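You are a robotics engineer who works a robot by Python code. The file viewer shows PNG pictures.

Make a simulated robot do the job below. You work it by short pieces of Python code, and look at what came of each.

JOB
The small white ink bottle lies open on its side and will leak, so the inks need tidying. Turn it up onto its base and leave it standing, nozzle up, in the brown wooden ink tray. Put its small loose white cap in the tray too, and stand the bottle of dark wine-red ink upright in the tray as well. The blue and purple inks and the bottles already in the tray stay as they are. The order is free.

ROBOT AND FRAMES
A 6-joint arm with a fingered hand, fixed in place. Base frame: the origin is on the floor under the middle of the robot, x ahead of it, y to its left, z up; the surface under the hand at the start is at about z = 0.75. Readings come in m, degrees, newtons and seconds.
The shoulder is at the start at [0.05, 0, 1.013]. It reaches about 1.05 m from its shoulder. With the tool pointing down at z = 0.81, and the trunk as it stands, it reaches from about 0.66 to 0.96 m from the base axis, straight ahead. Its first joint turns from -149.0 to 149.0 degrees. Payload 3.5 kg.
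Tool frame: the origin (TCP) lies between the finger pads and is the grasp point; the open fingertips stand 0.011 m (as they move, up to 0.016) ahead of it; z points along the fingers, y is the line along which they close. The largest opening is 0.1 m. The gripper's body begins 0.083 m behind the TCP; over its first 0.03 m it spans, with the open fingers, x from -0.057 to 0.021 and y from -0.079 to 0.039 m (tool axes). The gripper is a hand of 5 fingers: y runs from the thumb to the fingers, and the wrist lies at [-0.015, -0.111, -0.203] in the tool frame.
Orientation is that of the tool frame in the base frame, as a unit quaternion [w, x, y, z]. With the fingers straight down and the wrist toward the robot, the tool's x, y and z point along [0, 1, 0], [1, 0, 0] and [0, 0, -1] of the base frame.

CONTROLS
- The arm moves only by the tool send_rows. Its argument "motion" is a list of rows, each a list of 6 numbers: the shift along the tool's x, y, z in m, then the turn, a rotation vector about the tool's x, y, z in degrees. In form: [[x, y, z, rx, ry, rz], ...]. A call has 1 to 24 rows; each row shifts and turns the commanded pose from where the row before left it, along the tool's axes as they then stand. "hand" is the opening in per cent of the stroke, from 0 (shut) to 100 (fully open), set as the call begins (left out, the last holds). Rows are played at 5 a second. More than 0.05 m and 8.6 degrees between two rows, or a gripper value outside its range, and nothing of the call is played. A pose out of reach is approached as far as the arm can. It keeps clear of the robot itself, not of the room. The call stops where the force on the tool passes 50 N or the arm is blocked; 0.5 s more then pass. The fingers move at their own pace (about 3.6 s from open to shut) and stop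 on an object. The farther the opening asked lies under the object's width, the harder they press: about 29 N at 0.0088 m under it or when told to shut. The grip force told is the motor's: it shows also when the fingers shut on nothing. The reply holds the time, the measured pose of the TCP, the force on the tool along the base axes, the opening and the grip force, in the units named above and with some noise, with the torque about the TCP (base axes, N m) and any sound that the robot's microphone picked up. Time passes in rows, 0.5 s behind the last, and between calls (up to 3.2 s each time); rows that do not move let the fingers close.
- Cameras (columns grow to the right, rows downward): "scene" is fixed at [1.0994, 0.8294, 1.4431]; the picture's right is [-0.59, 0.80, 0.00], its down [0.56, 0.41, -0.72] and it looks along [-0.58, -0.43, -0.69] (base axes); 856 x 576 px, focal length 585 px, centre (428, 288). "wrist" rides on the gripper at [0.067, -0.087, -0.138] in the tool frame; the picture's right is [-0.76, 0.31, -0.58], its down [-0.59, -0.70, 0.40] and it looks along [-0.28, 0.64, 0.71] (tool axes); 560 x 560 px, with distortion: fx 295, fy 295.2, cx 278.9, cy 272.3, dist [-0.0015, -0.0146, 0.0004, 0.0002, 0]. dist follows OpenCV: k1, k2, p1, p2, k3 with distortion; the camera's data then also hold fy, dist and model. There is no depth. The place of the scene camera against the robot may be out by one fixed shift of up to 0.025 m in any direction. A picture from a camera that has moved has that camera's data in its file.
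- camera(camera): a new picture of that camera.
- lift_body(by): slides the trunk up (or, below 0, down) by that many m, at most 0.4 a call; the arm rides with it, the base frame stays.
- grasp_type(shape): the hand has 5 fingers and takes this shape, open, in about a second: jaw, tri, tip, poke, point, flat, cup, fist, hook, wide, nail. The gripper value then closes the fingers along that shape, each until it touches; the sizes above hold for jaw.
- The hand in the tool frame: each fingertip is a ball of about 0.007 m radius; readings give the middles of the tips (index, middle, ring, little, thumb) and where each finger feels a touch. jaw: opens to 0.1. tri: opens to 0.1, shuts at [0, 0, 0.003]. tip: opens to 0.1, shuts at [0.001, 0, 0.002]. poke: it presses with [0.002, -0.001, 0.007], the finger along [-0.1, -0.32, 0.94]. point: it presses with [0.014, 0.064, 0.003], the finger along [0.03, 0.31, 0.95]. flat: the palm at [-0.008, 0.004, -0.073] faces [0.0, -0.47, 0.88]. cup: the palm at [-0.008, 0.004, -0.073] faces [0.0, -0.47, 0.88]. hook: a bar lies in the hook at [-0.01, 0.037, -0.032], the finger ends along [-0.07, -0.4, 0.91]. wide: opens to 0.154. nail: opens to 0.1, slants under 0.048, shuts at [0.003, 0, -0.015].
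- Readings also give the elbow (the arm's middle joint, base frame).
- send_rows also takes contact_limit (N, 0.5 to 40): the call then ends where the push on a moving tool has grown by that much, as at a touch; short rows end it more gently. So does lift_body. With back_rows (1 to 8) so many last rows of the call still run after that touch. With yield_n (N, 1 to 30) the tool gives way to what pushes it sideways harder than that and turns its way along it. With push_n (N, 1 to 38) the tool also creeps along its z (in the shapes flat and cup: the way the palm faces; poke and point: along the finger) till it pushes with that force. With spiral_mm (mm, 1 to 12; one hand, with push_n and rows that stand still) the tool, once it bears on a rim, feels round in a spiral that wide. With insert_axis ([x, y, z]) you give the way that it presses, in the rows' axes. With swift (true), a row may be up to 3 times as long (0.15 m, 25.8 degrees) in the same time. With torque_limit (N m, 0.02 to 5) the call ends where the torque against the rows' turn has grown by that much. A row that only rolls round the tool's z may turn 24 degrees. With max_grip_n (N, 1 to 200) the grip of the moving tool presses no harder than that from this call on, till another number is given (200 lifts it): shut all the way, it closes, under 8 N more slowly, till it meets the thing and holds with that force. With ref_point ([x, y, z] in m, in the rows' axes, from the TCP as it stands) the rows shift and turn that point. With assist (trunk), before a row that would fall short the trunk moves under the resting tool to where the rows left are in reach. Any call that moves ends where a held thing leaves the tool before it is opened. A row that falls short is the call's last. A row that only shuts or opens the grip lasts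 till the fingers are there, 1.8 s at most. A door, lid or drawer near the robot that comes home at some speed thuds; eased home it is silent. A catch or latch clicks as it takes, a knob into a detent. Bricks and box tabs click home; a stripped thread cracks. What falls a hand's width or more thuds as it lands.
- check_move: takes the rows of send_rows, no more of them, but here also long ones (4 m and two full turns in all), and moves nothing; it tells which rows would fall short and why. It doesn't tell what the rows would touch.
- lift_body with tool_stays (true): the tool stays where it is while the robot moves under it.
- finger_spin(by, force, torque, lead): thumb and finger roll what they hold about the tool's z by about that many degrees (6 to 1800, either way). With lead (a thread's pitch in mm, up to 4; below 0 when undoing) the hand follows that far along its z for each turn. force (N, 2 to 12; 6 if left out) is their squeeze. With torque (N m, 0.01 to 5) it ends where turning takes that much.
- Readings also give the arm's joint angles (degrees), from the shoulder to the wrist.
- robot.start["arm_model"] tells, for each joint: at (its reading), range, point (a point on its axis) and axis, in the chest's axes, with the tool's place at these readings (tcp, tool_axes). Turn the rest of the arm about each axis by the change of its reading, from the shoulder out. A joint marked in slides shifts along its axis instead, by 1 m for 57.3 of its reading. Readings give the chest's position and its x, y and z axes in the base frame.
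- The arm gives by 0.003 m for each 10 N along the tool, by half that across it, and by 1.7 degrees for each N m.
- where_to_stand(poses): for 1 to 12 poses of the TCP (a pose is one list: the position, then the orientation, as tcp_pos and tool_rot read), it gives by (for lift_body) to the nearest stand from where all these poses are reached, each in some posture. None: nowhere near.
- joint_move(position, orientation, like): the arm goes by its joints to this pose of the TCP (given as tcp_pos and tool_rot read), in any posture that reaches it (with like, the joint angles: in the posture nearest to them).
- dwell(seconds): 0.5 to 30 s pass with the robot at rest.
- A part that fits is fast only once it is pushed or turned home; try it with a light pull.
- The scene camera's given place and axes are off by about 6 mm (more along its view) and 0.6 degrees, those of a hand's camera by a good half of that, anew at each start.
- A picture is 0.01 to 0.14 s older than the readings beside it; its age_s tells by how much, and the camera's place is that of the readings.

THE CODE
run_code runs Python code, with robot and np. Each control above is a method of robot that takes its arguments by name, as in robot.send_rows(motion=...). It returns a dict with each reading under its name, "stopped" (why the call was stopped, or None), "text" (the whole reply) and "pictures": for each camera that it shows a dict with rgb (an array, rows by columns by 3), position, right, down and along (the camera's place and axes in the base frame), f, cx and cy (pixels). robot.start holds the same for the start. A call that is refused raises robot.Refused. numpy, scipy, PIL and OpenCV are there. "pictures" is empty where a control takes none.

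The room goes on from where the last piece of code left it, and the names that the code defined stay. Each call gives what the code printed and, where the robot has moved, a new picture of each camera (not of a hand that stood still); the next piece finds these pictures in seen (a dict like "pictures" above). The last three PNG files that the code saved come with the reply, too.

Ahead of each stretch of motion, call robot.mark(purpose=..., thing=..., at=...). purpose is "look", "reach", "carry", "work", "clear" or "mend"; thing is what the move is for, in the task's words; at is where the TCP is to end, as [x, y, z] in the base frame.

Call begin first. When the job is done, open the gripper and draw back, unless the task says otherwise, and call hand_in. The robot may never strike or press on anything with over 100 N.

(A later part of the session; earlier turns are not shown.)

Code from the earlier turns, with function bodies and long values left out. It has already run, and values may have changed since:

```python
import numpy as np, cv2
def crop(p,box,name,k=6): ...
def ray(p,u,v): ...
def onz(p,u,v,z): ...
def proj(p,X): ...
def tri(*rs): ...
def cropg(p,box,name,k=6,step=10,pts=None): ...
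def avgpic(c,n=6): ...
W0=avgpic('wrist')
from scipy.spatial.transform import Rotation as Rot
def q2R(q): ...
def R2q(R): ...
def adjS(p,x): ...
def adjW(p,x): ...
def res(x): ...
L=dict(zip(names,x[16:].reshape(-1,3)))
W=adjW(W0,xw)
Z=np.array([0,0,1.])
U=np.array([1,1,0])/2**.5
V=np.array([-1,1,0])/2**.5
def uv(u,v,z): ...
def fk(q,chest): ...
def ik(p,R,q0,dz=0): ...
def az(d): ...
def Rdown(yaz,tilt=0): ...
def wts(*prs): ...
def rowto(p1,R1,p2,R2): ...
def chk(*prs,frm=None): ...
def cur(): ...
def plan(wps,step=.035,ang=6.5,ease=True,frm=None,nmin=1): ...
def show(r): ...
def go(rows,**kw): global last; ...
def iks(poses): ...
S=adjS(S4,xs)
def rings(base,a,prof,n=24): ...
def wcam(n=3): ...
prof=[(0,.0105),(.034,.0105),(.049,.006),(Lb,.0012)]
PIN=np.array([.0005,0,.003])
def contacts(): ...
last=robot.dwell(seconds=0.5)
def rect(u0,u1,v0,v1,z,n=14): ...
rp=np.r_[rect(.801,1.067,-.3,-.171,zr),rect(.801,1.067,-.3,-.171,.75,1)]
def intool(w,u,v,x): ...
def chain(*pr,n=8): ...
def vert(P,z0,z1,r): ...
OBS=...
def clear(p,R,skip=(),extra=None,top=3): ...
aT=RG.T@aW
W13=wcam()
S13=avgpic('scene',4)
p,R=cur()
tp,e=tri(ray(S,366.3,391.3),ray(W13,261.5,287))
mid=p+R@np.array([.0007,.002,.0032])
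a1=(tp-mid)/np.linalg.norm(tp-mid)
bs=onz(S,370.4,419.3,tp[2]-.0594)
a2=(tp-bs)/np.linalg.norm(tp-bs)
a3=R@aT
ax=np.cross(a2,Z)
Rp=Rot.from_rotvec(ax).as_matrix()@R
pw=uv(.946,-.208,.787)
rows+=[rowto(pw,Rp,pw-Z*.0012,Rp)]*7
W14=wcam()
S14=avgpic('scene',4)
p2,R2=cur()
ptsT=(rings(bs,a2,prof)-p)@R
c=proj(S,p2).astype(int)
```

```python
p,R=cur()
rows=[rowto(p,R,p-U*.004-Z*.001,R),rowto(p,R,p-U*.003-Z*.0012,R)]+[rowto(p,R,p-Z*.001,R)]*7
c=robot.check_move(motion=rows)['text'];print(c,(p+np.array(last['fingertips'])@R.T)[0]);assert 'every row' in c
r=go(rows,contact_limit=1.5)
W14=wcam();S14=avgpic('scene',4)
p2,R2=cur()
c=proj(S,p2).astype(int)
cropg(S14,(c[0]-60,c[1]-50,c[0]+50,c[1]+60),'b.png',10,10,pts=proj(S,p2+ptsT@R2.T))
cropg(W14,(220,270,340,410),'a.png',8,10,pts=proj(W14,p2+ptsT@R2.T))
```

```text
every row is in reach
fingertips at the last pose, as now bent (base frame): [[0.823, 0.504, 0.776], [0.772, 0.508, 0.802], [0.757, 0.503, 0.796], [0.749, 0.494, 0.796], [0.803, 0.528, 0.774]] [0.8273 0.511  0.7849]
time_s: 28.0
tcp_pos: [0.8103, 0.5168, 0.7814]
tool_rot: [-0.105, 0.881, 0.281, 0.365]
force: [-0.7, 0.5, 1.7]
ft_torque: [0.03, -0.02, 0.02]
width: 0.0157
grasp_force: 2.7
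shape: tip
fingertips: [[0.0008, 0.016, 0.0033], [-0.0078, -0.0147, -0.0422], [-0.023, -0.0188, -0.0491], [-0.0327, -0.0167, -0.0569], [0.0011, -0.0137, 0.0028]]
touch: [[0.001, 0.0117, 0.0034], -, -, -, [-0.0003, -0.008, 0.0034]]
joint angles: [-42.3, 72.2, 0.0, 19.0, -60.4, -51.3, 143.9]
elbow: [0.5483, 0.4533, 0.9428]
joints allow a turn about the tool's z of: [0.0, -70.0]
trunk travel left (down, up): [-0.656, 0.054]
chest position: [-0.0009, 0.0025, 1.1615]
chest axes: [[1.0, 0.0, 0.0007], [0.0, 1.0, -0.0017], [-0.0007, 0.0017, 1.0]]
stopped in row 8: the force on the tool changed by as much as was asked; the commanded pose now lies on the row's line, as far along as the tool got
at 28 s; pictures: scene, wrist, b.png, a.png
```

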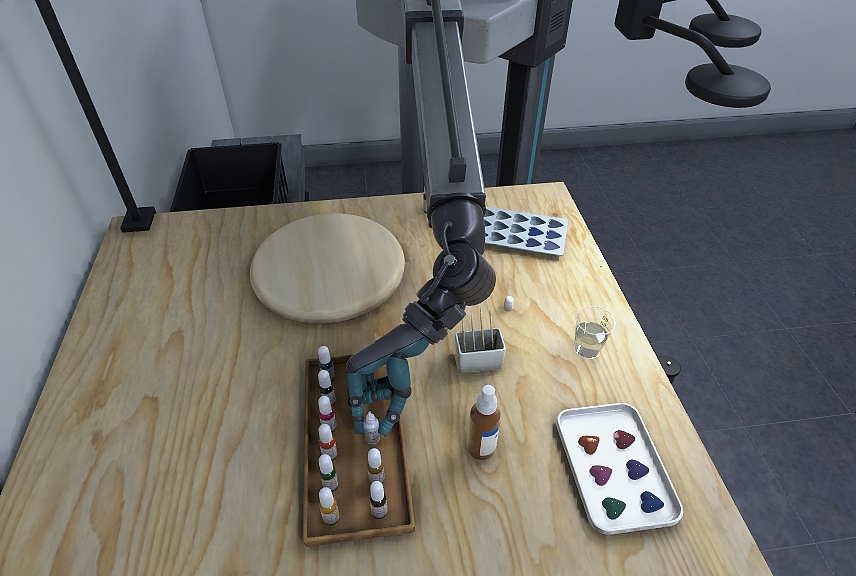

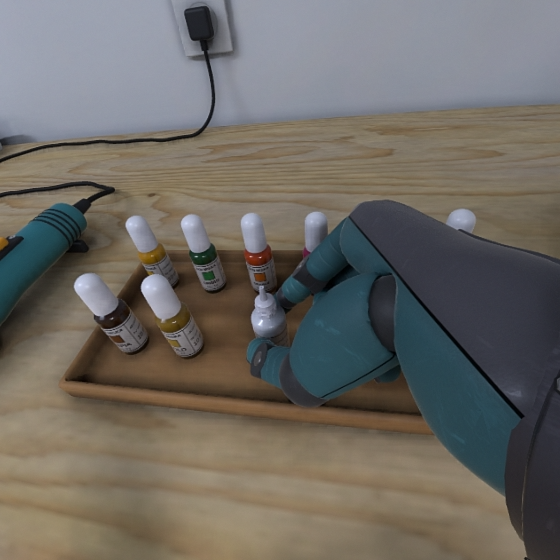

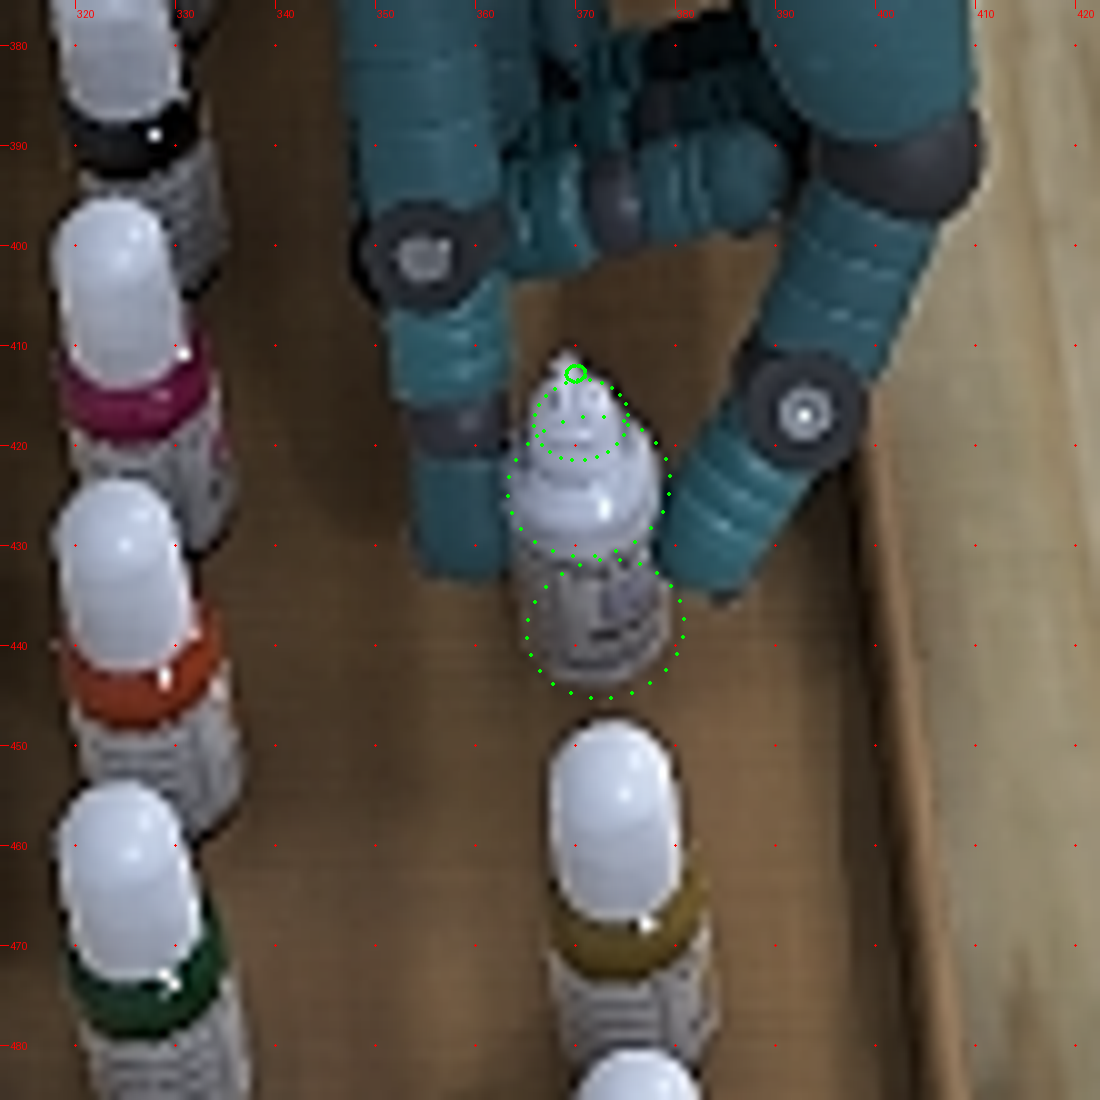

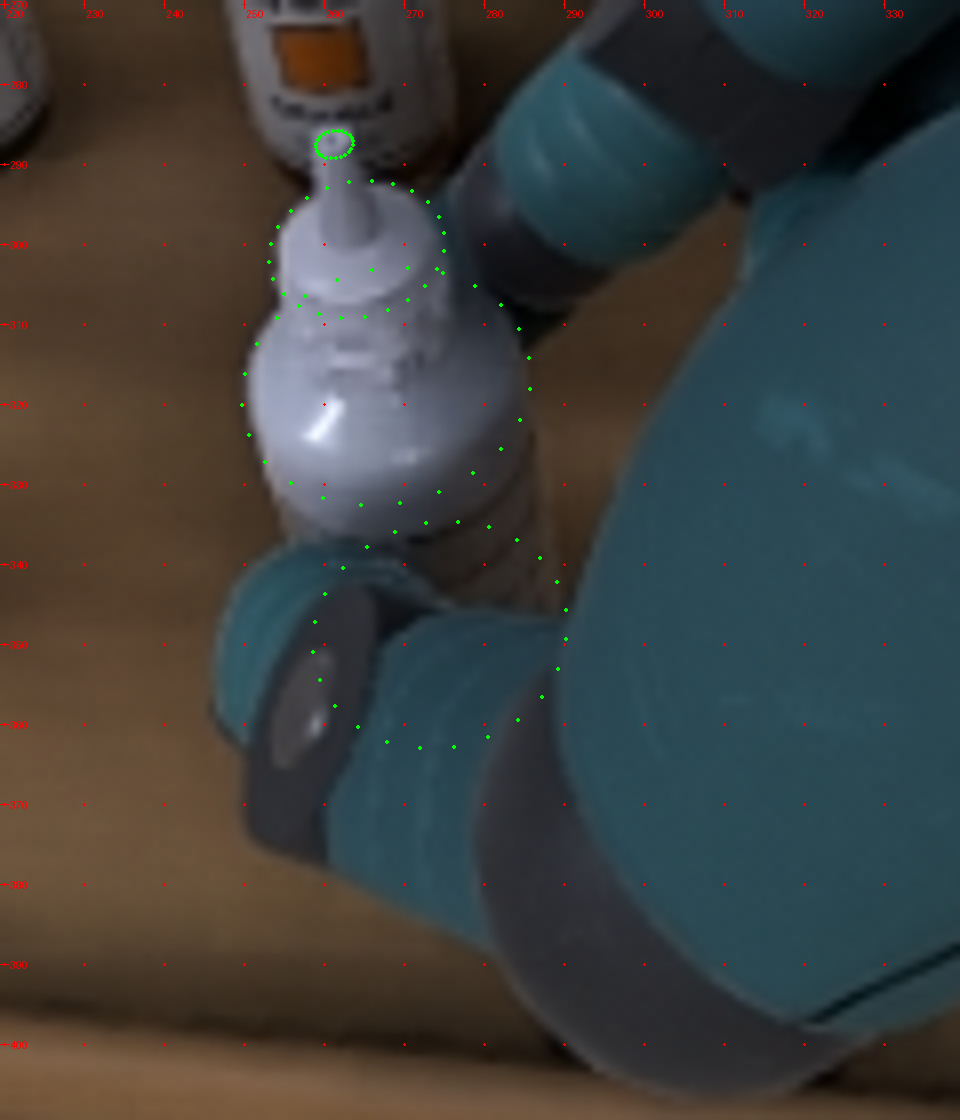

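```python
p,R=cur()
L['white']=p+R@np.array([.0007,.002,.0032]);OBS['white']=np.r_[vert(L['white'],.76,.787,.0105),vert(L['white'],.79,.81,.006)]
capP=np.r_[L['cap'][:2],.763]
Rc=Rdown(-48,-15)
rows,poses=plan([(p-R[:,2]*.045,R),(uv(.83,-.15,.868),Rdown(-52,-32)),(capP+U*.012+Z*.095,Rdown(-49,-18)),(capP+Z*.045,Rc)],step=.034)
c=robot.check_move(motion=rows)['text'];print(len(rows),c)
for (p_,R_),q in zip(poses,iks(poses)): print(p_,q.round(),clear(p_,R_,top=2))
print(clear(capP,Rc),clear(uv(.893,-.208,.771),Rc),iks([(uv(.893,-.208,.771),Rc),(uv(.893,-.208,.85),Rc)]))
capprof=[(0,.008),(.02,.0075),(.027,.002)]
cp=rings(np.r_[capP[:2],.7495],Z,capprof)
cropg(S14,(490,285,530,320),'a.png',20,5,pts=proj(S,cp))
cropg(W0,(130,272,170,312),'b.png',20,5,pts=proj(W,cp))
```

```text
14 every row is in reach
fingertips at the last pose, as now bent (base frame): [[0.508, 0.517, 0.805], [0.471, 0.527, 0.847], [0.457, 0.519, 0.85], [0.45, 0.51, 0.856], [0.486, 0.539, 0.806]]
[0.8103 0.5168 0.7814] [-43.  72.   0.  19. -61. -52. 144.] [(0.0042, 'index', 'white'), (0.0056, 'thumb', 'white')]
[0.8044 0.5117 0.79  ] [-43.  73.   0.  18. -60. -52. 144.] [(0.0061, 'thumb', 'white'), (0.0062, 'index', 'white')]
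[0.7898 0.5018 0.8078] [-43.  73.   0.  17. -60. -52. 143.] [(0.0205, 'index', 'white'), (0.0205, 'thumb', 'white')]
[0.766  0.4931 0.8294] [-43.  75.   0.  16. -58. -54. 140.] [(0.0399, 'index', 'black'), (0.0417, 'index', 'white')]
[0.7404 0.4864 0.8496] [-44.  77.   0.  14. -53. -57. 134.] [(0.0577, 'index', 'black'), (0.0657, 'index', 'teal')]
[0.7112 0.4818 0.8648] [-45.  79.   0.  13. -49. -61. 127.] [(0.0802, 'thumb', 'box'), (0.0803, 'index', 'teal')]
[0.6783 0.4818 0.868 ] [-47.  79.   0.  12. -47. -64. 124.] [(0.0621, 'thumb', 'picks'), (0.0694, 'thumb', 'box')]
[0.6457 0.4886 0.8676] [-49.  80.   0.  12. -45. -67. 123.] [(0.0406, 'thumb', 'picks'), (0.0599, 'thumb', 'box')]
[0.6139 0.4985 0.8669] [-51.  80.   0.  11. -45. -70. 123.] [(0.031, 'thumb', 'picks'), (0.0469, 'index', 'picks')]
[0.5826 0.5099 0.8659] [-54.  80.   0.  11. -44. -73. 124.] [(0.0304, 'thumb', 'picks'), (0.0333, 'index', 'picks')]
[0.5516 0.5222 0.8643] [-57.  80.   0.  11. -43. -76. 124.] [(0.0373, 'index', 'picks'), (0.0412, 'thumb', 'picks')]
[0.5207 0.5343 0.8615] [-59.  80.   0.  11. -42. -79. 124.] [(0.0447, 'index', 'picks'), (0.0657, 'thumb', 'picks')]
[0.499  0.5371 0.8439] [-61.  79.   0.  11. -41. -81. 122.] [(0.0529, 'index', 'picks'), (0.0769, 'index', 'box')]
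[0.496  0.5329 0.8194] [-61.  77.   0.  11. -40. -80. 123.] [(0.0541, 'index', 'picks'), (0.0575, 'thumb', 'table')]
[0.4956 0.5305 0.808 ] [-60.  76.   0.  11. -40. -79. 123.] [(0.0461, 'thumb', 'table'), (0.0475, 'index', 'table')]
[(0.0011, 'thumb', 'table'), (0.0025, 'index', 'table'), (0.0249, 'middle', 'table')] [(0.0013, 'thumb', 'rim'), (0.0091, 'thumb', 'table'), (0.0105, 'index', 'table')] [[-40.8033  76.0362   0.      19.6705 -40.6564 -66.5015 107.467 ]
 [-40.8028  81.4813   0.      18.7877 -39.2836 -70.676  103.7105]]
at 28 s; pictures: scene, wrist, a.png, b.png
```

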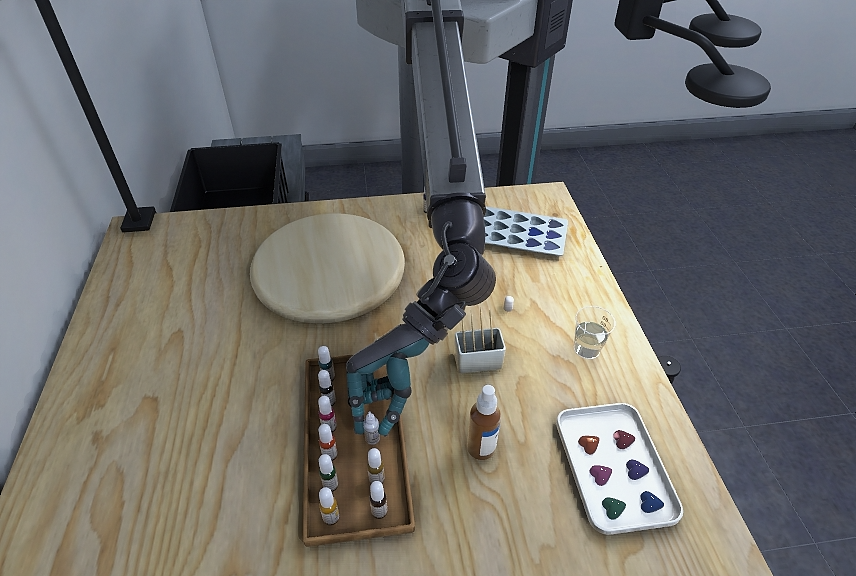

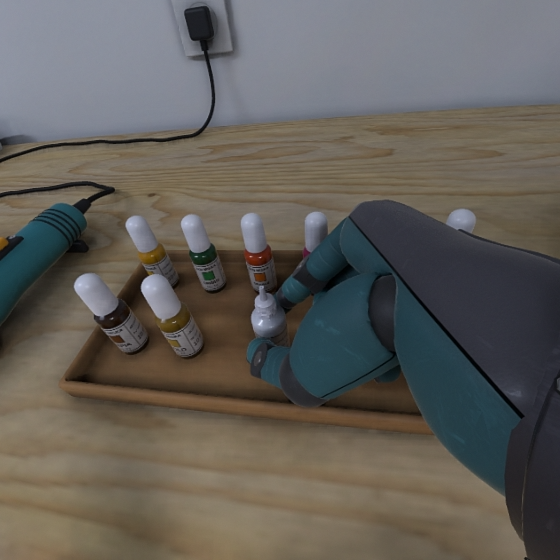

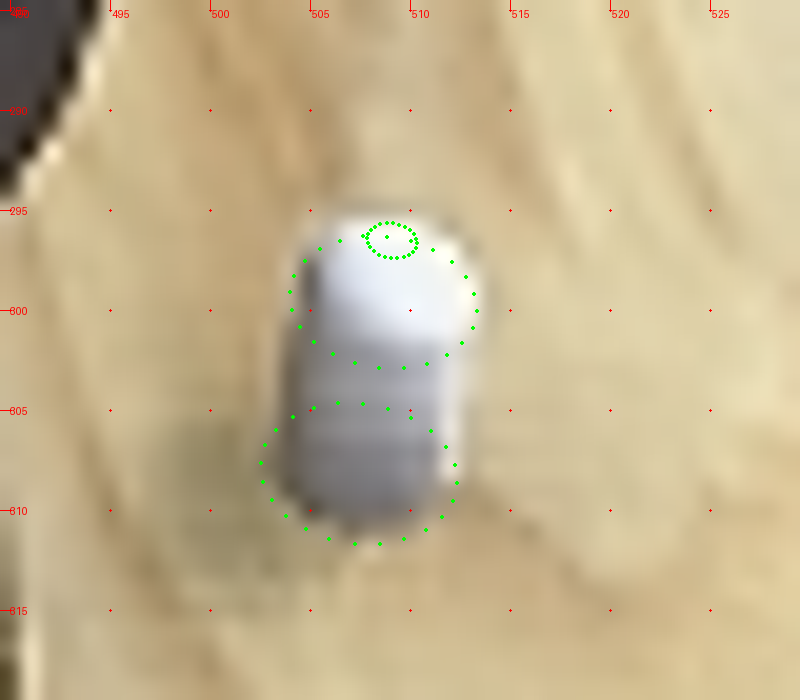

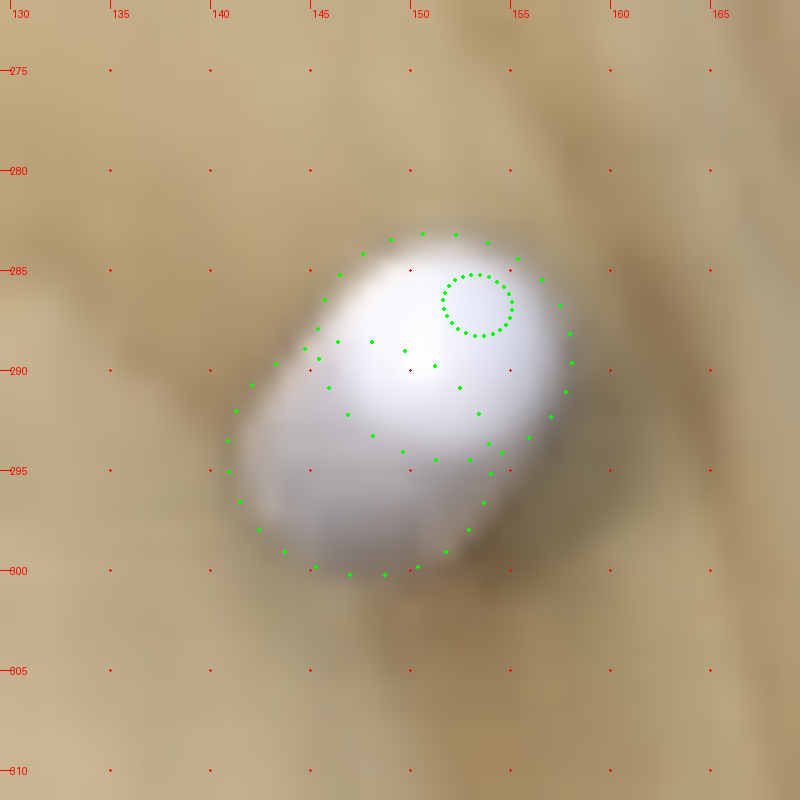

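```python
for ya,t in((-45,-35),(-30,-30),(-15,-25),(-15,-15),(0,-15),(0,0)):
    for v0 in(-.208,-.214):
        Rc=Rdown(ya,t);pp=uv(.893,v0,.772);print(ya,t,v0,clear(pp,Rc),iks([(pp,Rc)])[0].round(1))
for ya,t in((-45,15),(-10,15),(0,15),(10,15),(20,15)):
    Rc=Rdown(ya,t);pp=uv(.843,-.209,.808);print('wine',ya,t,clear(pp,Rc),iks([(pp,Rc)])[0].round(1))
```

```text
-45 -35 -0.208 [(0.0019, 'thumb', 'rim'), (0.0105, 'thumb', 'table'), (0.0107, 'index', 'black')] [-40.2  72.4   0.   16.5 -50.  -47.1 124.3]
-45 -35 -0.214 [(0.0048, 'index', 'black'), (0.0056, 'thumb', 'rim'), (0.0098, 'middle', 'black')] [-39.7  72.4   0.   16.5 -49.9 -46.7 123.9]
-30 -30 -0.208 [(0.0024, 'thumb', 'rim'), (0.0055, 'ring', 'teal'), (0.0056, 'palm', 'teal')] [-37.5  73.    0.   15.9 -39.6 -39.2 101.4]
-30 -30 -0.214 [(0.0006, 'little', 'teal'), (0.0007, 'ring', 'teal'), (0.001, 'palm', 'teal')] [-37.   73.    0.   16.  -39.3 -38.9 100.9]
-15 -25 -0.208 [(-0.0053, 'little', 'teal'), (-0.0043, 'palm', 'teal'), (0.0024, 'ring', 'black')] [-35.   73.7   0.   15.9 -25.4 -34.7  74.4]
-15 -25 -0.214 [(-0.0081, 'little', 'teal'), (-0.005, 'palm', 'teal'), (-0.0019, 'middle', 'black')] [-34.5  73.8   0.   16.  -24.9 -34.5  73.7]
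-15 -15 -0.208 [(0.0041, 'thumb', 'rim'), (0.0044, 'ring', 'black'), (0.0085, 'little', 'teal')] [-36.6  75.3   0.   17.1 -29.4 -44.4  72.2]
-15 -15 -0.214 [(-0.0011, 'ring', 'black'), (0.0056, 'little', 'teal'), (0.0071, 'middle', 'black')] [-36.1  75.3   0.   17.1 -29.1 -44.2  71.6]
0 -15 -0.208 [(-0.0042, 'little', 'black'), (-0.0004, 'ring', 'black'), (0.0073, 'thumb', 'rim')] [-34.   75.2   0.   16.7 -15.7 -37.7  48.3]
0 -15 -0.214 [(-0.0075, 'little', 'black'), (-0.0053, 'ring', 'black'), (0.0089, 'middle', 'pink')] [-33.6  75.2   0.   16.7 -15.3 -37.6  47.6]
0 0 -0.208 [(0.0044, 'little', 'black'), (0.0074, 'thumb', 'rim'), (0.0098, 'index', 'white')] [-37.2  76.5   0.   18.2 -28.7 -49.2  50.9]
0 0 -0.214 [(-0.001, 'little', 'black'), (0.0079, 'ring', 'black'), (0.01, 'thumb', 'table')] [-36.8  76.5   0.   18.3 -28.5 -49.1  50.4]
wine -45 15 [(0.0207, 'index', 'black'), (0.0208, 'index', 'teal'), (0.0252, 'middle', 'teal')] [-40.8  79.7   0.   21.9 -38.  -91.2  83.8]
wine -10 15 [(0.0254, 'index', 'black'), (0.0299, 'middle', 'black'), (0.0319, 'index', 'teal')] [-40.5  78.8   0.   17.9 -39.9 -68.4  57.2]
wine 0 15 [(0.0286, 'index', 'black'), (0.031, 'middle', 'black'), (0.0333, 'ring', 'teal')] [-39.8  78.5   0.   16.9 -38.2 -61.5  48.4]
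wine 10 15 [(0.0313, 'index', 'black'), (0.0331, 'middle', 'black'), (0.0349, 'ring', 'teal')] [-38.9  78.3   0.   16.  -35.2 -54.9  38.5]
wine 20 15 [(0.0342, 'index', 'black'), (0.0353, 'thumb', 'rim'), (0.0359, 'middle', 'black')] [-37.7  78.1   0.   15.2 -30.3 -48.8  26.9]
at 28 s; pictures: none, as the robot has not moved
```

```python
for ya,t,u0,v0 in((-55,-38,.888,-.212),(-52,-36,.888,-.212),(15,12,.88,-.208),(25,15,.885,-.208),(35,20,.885,-.208),(20,15,.84,-.208)):
    Rc=Rdown(ya,t);pp=uv(u0,v0,.772);print(ya,t,u0,clear(pp,Rc,top=5),iks([(pp,Rc)])[0].round(1));print('   pick',clear(np.r_[capP[:2],.7665],Rc,top=4))
for ya,t in((-45,12),(-35,18),(-30,22)):
    Rc=Rdown(ya,t);pp=np.array([.377,.3093,.803]);print('wine',ya,t,clear(pp,Rc,('wine',)),iks([(pp,Rc),(pp+Z*.06,Rc)])[:,3].round(1),iks([(uv(.835,-.209,.808),Rdown(0,t))])[0,3])
```

```text
-55 -38 0.888 [(0.0042, 'thumb', 'rim'), (0.0096, 'index', 'black'), (0.0106, 'thumb', 'table'), (0.0123, 'index', 'table'), (0.0183, 'middle', 'teal')] [-41.6  72.1   0.   17.  -54.3 -53.7 136.4]
   pick [(0.0051, 'thumb', 'table'), (0.0068, 'index', 'table'), (0.0161, 'ring', 'table'), (0.0188, 'little', 'table')]
-52 -36 0.888 [(0.0042, 'thumb', 'rim'), (0.0084, 'index', 'black'), (0.0106, 'thumb', 'table'), (0.0122, 'index', 'table'), (0.0162, 'middle', 'teal')] [-41.1  72.4   0.   16.9 -52.3 -52.3 131.6]
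   pick [(0.0051, 'thumb', 'table'), (0.0067, 'index', 'table'), (0.0175, 'ring', 'table'), (0.0207, 'little', 'table')]
15 12 0.88 [(0.0094, 'index', 'white'), (0.0101, 'thumb', 'table'), (0.0112, 'index', 'table'), (0.0116, 'thumb', 'rim'), (0.0138, 'little', 'black')] [-38.   76.2   0.   17.8 -31.1 -48.6  34.1]
   pick [(0.0046, 'thumb', 'table'), (0.0057, 'index', 'table'), (0.0329, 'middle', 'table'), (0.0393, 'middle', 'picks')]
25 15 0.885 [(0.0051, 'index', 'white'), (0.0101, 'thumb', 'table'), (0.0112, 'index', 'table'), (0.0152, 'thumb', 'rim'), (0.0155, 'middle', 'white')] [-37.5  76.1   0.   17.7 -28.3 -44.6  22.3]
   pick [(0.0046, 'thumb', 'table'), (0.0057, 'index', 'table'), (0.033, 'middle', 'table'), (0.0422, 'ring', 'picks')]
35 20 0.885 [(0.0072, 'index', 'white'), (0.0102, 'thumb', 'table'), (0.0113, 'index', 'table'), (0.0139, 'middle', 'white'), (0.0189, 'thumb', 'rim')] [-37.5  75.6   0.   17.2 -27.2 -40.8  10.9]
   pick [(0.0047, 'thumb', 'table'), (0.0058, 'index', 'table'), (0.0332, 'middle', 'table'), (0.044, 'ring', 'picks')]
20 15 0.84 [(0.005, 'thumb', 'rim'), (0.0101, 'thumb', 'table'), (0.0112, 'index', 'table'), (0.0181, 'little', 'teal'), (0.0235, 'ring', 'teal')] [-37.8  75.3   0.   15.5 -31.6 -46.5  28.9]
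   pick [(0.0046, 'thumb', 'table'), (0.0057, 'index', 'table'), (0.033, 'middle', 'table'), (0.0419, 'middle', 'picks')]
wine -45 12 [(0.0222, 'ring', 'purple'), (0.0248, 'index', 'purple'), (0.0254, 'middle', 'purple')] [1.9 1. ] 16.041795231957053
wine -35 18 [(0.0266, 'ring', 'purple'), (0.0285, 'index', 'purple'), (0.0295, 'thumb', 'blue')] [2.1 1.2] 16.838991877747475
wine -30 22 [(0.0273, 'thumb', 'blue'), (0.0292, 'ring', 'purple'), (0.0302, 'index', 'purple')] [2.3 1.4] 17.38471077492359
at 28 s; pictures: none, as the robot has not moved
```

```python
p,R=cur();Rc=Rdown(-55,-38)
pc=np.r_[capP[:2],.7638]-Rc@PIN
rows,poses=plan([(p-R[:,2]*.045,R),(uv(.83,-.15,.868),Rdown(-55,-42)),(pc+Z*.09,Rc),(pc+Z*.035-Rc[:,2]*.008,Rc)],step=.034)
c=robot.check_move(motion=rows)['text'];print(len(rows),c);assert 'every row' in c
for (p_,R_) in poses: print(p_,clear(p_,R_,top=2))
assert min(clear(p_,R_,top=1)[0][0] for p_,R_ in poses[2:])>.015
robot.mark(purpose='clear',thing='small white ink bottle',at=[float(v) for v in poses[3][0]])
r=go([[0]*6],hand=32)
assert r['width']>.028
robot.mark(purpose='reach',thing='small loose white cap',at=[float(v) for v in pc])
r=go(rows)
W15=wcam();S15=avgpic('scene',4)
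capprof=[(0,.0075),(.019,.0072),(.026,.002)];cp=rings(np.r_[capP[:2],.7495],Z,capprof)
cropg(W15,(220,290,340,430),'a.png',8,10,pts=proj(W15,cp))
cropg(S15,(295,335,425,550),'c.png',5,10)
```

```text
14 every row is in reach
fingertips at the last pose, as now bent (base frame): [[0.502, 0.512, 0.805], [0.455, 0.518, 0.836], [0.439, 0.512, 0.833], [0.43, 0.503, 0.833], [0.483, 0.536, 0.806]]
[0.8103 0.5168 0.7814] [(0.0042, 'index', 'white'), (0.0056, 'thumb', 'white')]
[0.8043 0.5116 0.7901] [(0.0061, 'thumb', 'white'), (0.0062, 'index', 'white')]
[0.7896 0.5017 0.808 ] [(0.0207, 'index', 'white'), (0.0209, 'thumb', 'white')]
[0.7655 0.493  0.8299] [(0.0402, 'index', 'black'), (0.0424, 'index', 'white')]
[0.7395 0.4862 0.8502] [(0.0586, 'index', 'black'), (0.0658, 'index', 'teal')]
[0.7099 0.4816 0.8653] [(0.0793, 'little', 'picks'), (0.0798, 'thumb', 'box')]
[0.6765 0.4818 0.8679] [(0.0604, 'thumb', 'picks'), (0.0664, 'ring', 'picks')]
[0.6433 0.4871 0.8675] [(0.0404, 'thumb', 'picks'), (0.0533, 'ring', 'picks')]
[0.6105 0.4948 0.8668] [(0.0311, 'thumb', 'picks'), (0.0475, 'index', 'picks')]
[0.578  0.5038 0.8656] [(0.0321, 'thumb', 'picks'), (0.0372, 'index', 'picks')]
[0.5458 0.5135 0.8639] [(0.0437, 'thumb', 'picks'), (0.0448, 'index', 'picks')]
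[0.5138 0.5236 0.8609] [(0.055, 'index', 'picks'), (0.0683, 'thumb', 'picks')]
[0.4915 0.5288 0.8441] [(0.0639, 'index', 'picks'), (0.0827, 'thumb', 'table')]
[0.49   0.5274 0.8189] [(0.0575, 'thumb', 'table'), (0.0592, 'index', 'table')]
[0.4898 0.5264 0.8072] [(0.0458, 'thumb', 'table'), (0.0475, 'index', 'table')]
time_s: 29.7
tcp_pos: [0.8105, 0.5169, 0.781]
tool_rot: [-0.105, 0.881, 0.282, 0.364]
force: [0.4, 0.7, 0.1]
mean force: [-0.14, -0.07, 0.21]
ft_torque: [-0.01, -0.01, -0.01]
width: 0.0311
grasp_force: 0.0
shape: tip
fingertips: [[-0.0002, 0.0225, 0.0029], [-0.0079, -0.0129, -0.0336], [-0.0231, -0.0177, -0.0413], [-0.0326, -0.0154, -0.0487], [-0.0004, -0.0236, 0.0031]]
joint angles: [-42.3, 72.2, 0.0, 19.0, -60.4, -51.3, 143.9]
elbow: [0.5483, 0.4533, 0.9428]
joints allow a turn about the tool's z of: [0.0, -70.0]
trunk travel left (down, up): [-0.656, 0.054]
chest position: [-0.0007, 0.0026, 1.1615]
chest axes: [[1.0, 0.0, 0.0006], [0.0, 1.0, -0.0018], [-0.0006, 0.0018, 1.0]]
time_s: 32.9
tcp_pos: [0.4899, 0.5234, 0.8078]
tool_rot: [-0.097, 0.902, 0.287, 0.309]
force: [-0.5, 0.0, -0.1]
ft_torque: [0.0, -0.01, -0.02]
width: 0.0311
grasp_force: 0.0
shape: tip
fingertips: [[-0.0002, 0.0225, 0.0029], [-0.009, -0.0115, -0.0321], [-0.0247, -0.0166, -0.0404], [-0.0326, -0.0154, -0.0487], [-0.0004, -0.0236, 0.0031]]
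joint angles: [-63.7, 71.3, 0.0, 8.6, -54.1, -70.3, 150.5]
elbow: [0.2688, 0.4479, 0.9923]
joints allow a turn about the tool's z of: [40.0, -100.0]
trunk travel left (down, up): [-0.656, 0.054]
chest position: [-0.0021, 0.0032, 1.1608]
chest axes: [[1.0, 0.0001, 0.0012], [0.0, 1.0, -0.0019], [-0.0012, 0.0019, 1.0]]
at 33 s; pictures: scene, wrist, a.png, c.png
```

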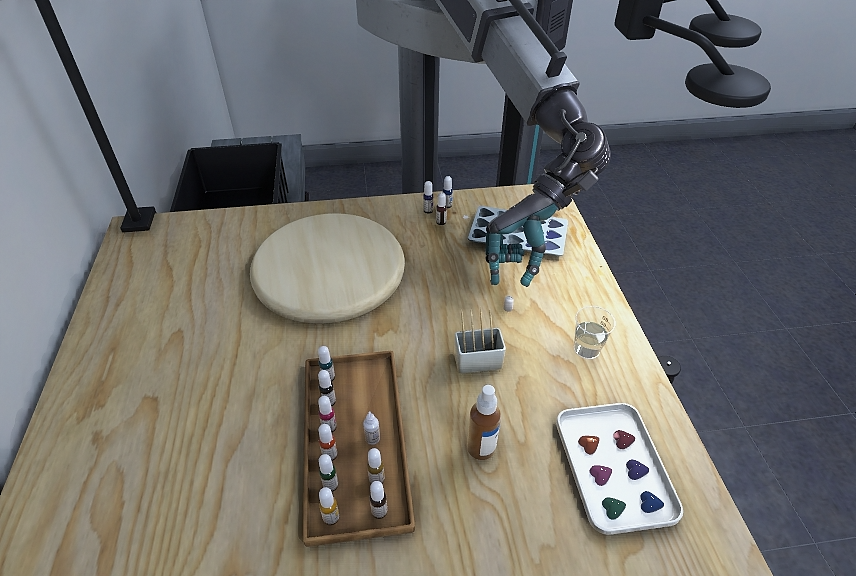

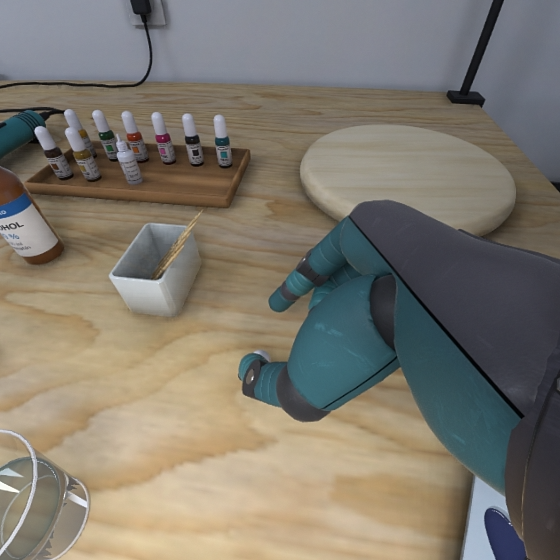

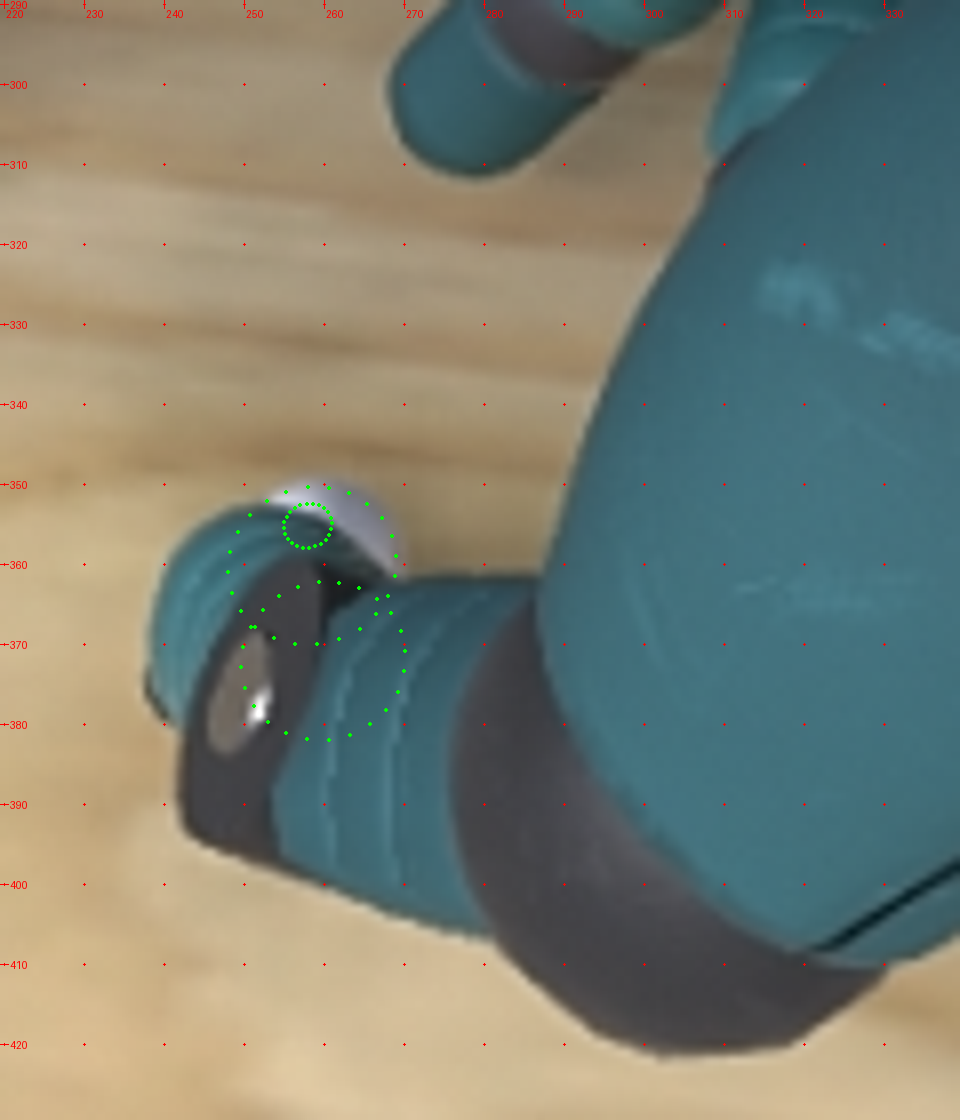

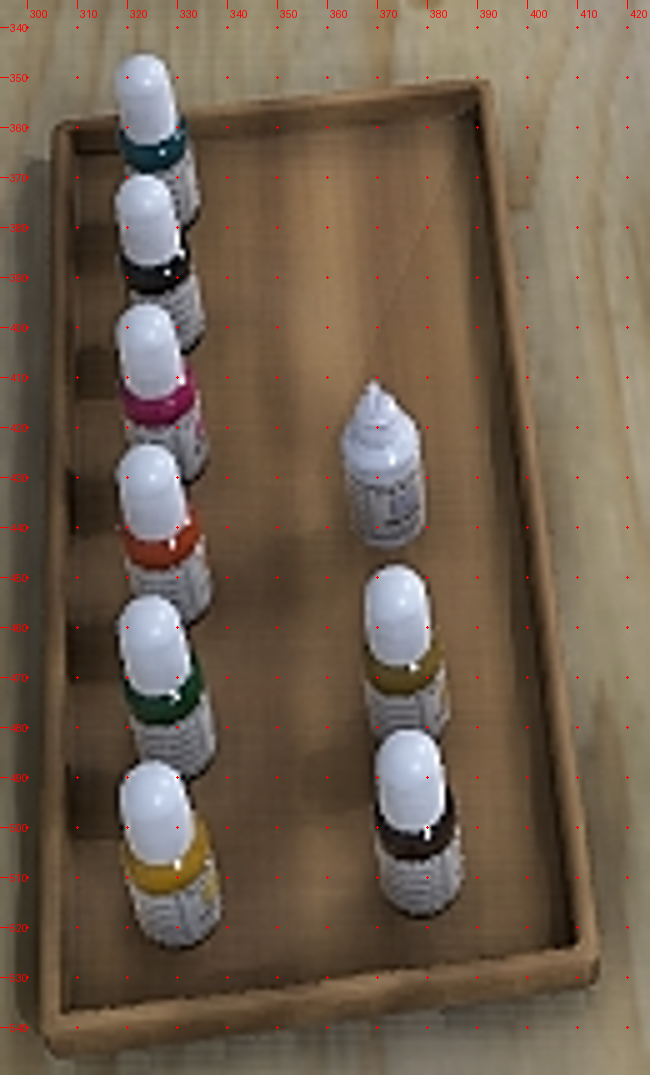

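```python
import re,json
def cmdpose():
    t=robot.check_move(motion=[[0]*6])['text'];T=np.array(json.loads(t[t.index('[['):t.index(']]')+2]))
    p,R=cur();return (T-np.array(last['fingertips'])@R.T).mean(0),R
print(cmdpose()[0],cur()[0])
PIN=np.array([0,0,.003])
pc=np.array([.4958,.5297,.7638])-Rc@PIN
rows,poses=plan([(pc,Rc)],step=.012,frm=cmdpose())
r=go(rows)
W16=wcam();S16=avgpic('scene',4);p,R=cur();T=p+np.array(last['fingertips'])@R.T;print(pc,T[[0,4]].mean(0))
cropg(W16,(220,280,320,390),'a.png',10,10,pts=proj(W16,np.r_[cp,T[[0,4]]]))
cropg(S16,(480,275,540,325),'b.png',16,5,pts=proj(S,np.r_[cp,T[[0,4]]]))
```

```text
[0.4895 0.5243 0.8084] [0.4899 0.5234 0.8078]
time_s: 34.0
tcp_pos: [0.4944, 0.5283, 0.7667]
tool_rot: [-0.097, 0.902, 0.286, 0.308]
force: [1.0, 0.7, 0.4]
ft_torque: [0.03, -0.02, -0.04]
width: 0.0311
grasp_force: 0.1
shape: tip
fingertips: [[-0.0002, 0.0225, 0.0029], [-0.009, -0.0115, -0.0321], [-0.0247, -0.0166, -0.0404], [-0.0326, -0.0154, -0.0487], [-0.0004, -0.0236, 0.0031]]
joint angles: [-63.4, 68.0, 0.0, 9.8, -55.1, -68.2, 153.2]
elbow: [0.2799, 0.4555, 0.9568]
joints allow a turn about the tool's z of: [40.0, -40.0]
trunk travel left (down, up): [-0.656, 0.054]
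chest position: [-0.0021, 0.0032, 1.1608]
chest axes: [[1.0, 0.0, 0.0012], [0.0, 1.0, -0.0019], [-0.0012, 0.0019, 1.0]]
[0.4943 0.5286 0.7662] [0.4954 0.5297 0.7641]
at 34 s; pictures: scene, wrist, a.png, b.png
```

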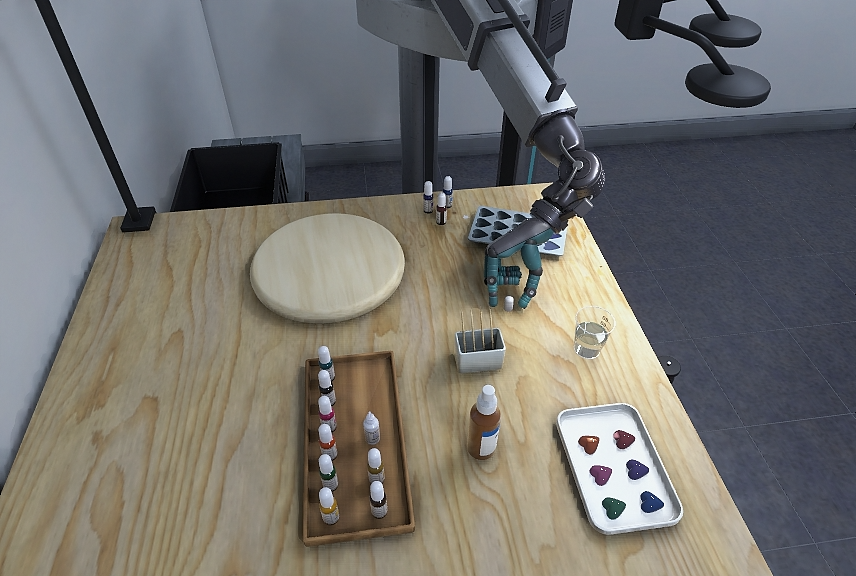

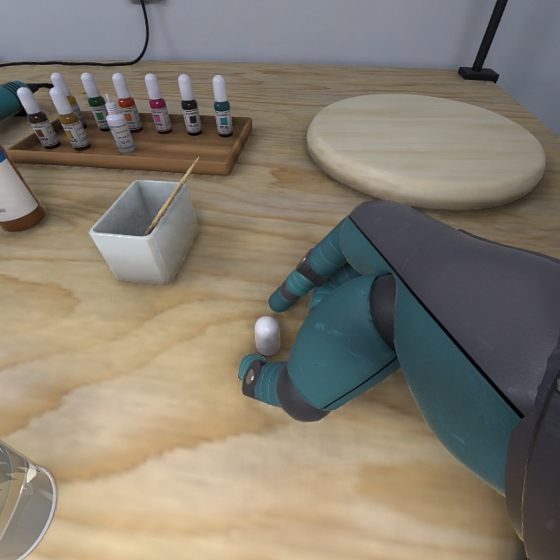

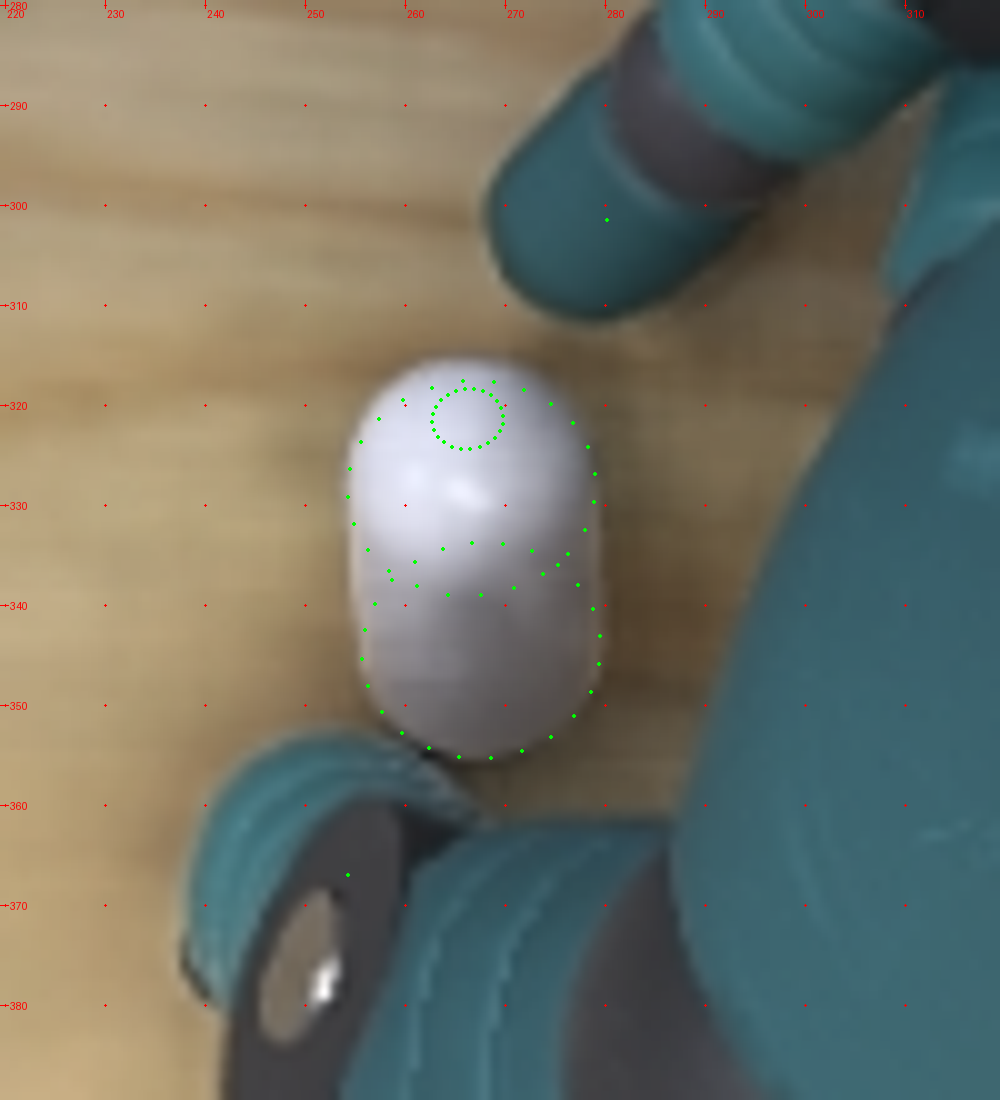

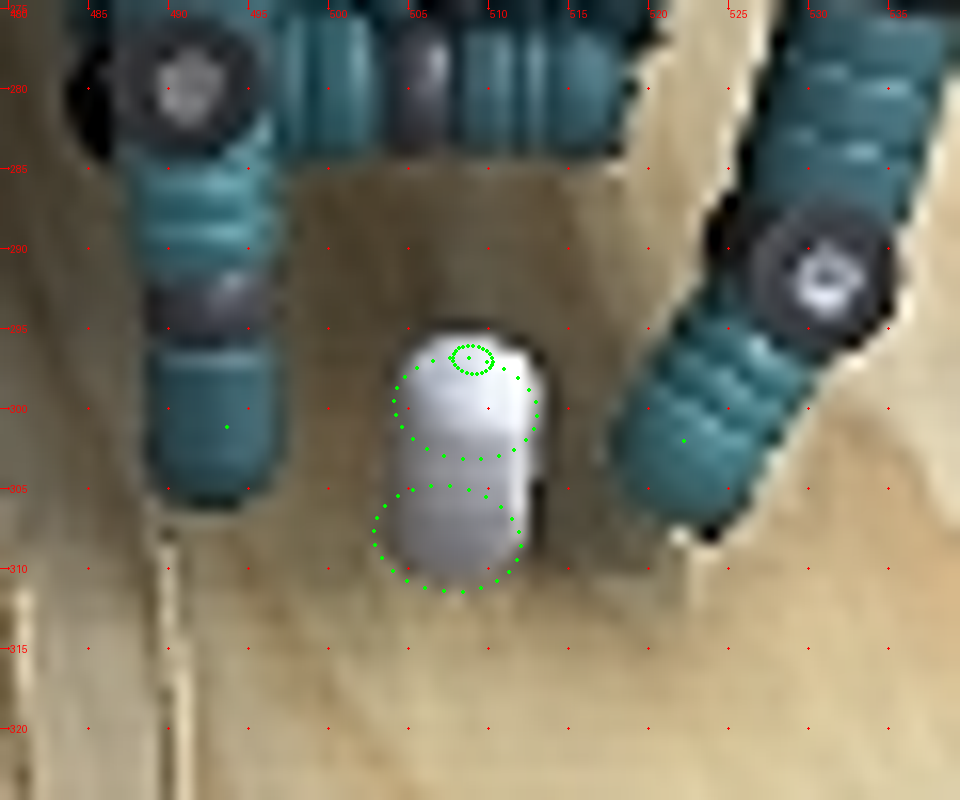

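```python
r=go([[0]*6]*2,hand=0,max_grip_n=5);contacts()
W17=wcam()
cropg(W17,(220,280,320,390),'a.png',8,10,pts=proj(W17,cp))
```

```text
time_s: 36.7
tcp_pos: [0.4942, 0.5283, 0.767]
tool_rot: [-0.096, 0.902, 0.288, 0.307]
force: [-0.4, 0.0, -0.6]
mean force: [-0.02, 0.12, 0.06]
ft_torque: [0.0, 0.0, 0.02]
width: 0.0102
grasp_force: 4.7
shape: tip
fingertips: [[0.0012, 0.0166, 0.0042], [-0.0092, -0.013, -0.0358], [-0.0238, -0.0181, -0.0474], [-0.0321, -0.0165, -0.0562], [0.0014, -0.0074, 0.0029]]
touch: [[0.0005, 0.0127, 0.0033], -, -, -, [0.0007, -0.0019, 0.0031]]
joint angles: [-63.4, 68.0, 0.0, 9.8, -55.1, -68.2, 153.1]
elbow: [0.2779, 0.4539, 0.9567]
joints allow a turn about the tool's z of: [40.0, -40.0]
trunk travel left (down, up): [-0.656, 0.054]
chest position: [-0.0021, 0.0031, 1.1608]
chest axes: [[1.0, 0.0, 0.0012], [0.0, 1.0, -0.0018], [-0.0012, 0.0018, 1.0]]
tips [[0.5067 0.5168 0.7645]
 [0.4923 0.536  0.7655]]
[[0.0005, 0.0127, 0.0033], None, None, None, [0.0007, -0.0019, 0.0031]]
at 37 s; pictures: scene, wrist, a.png
```

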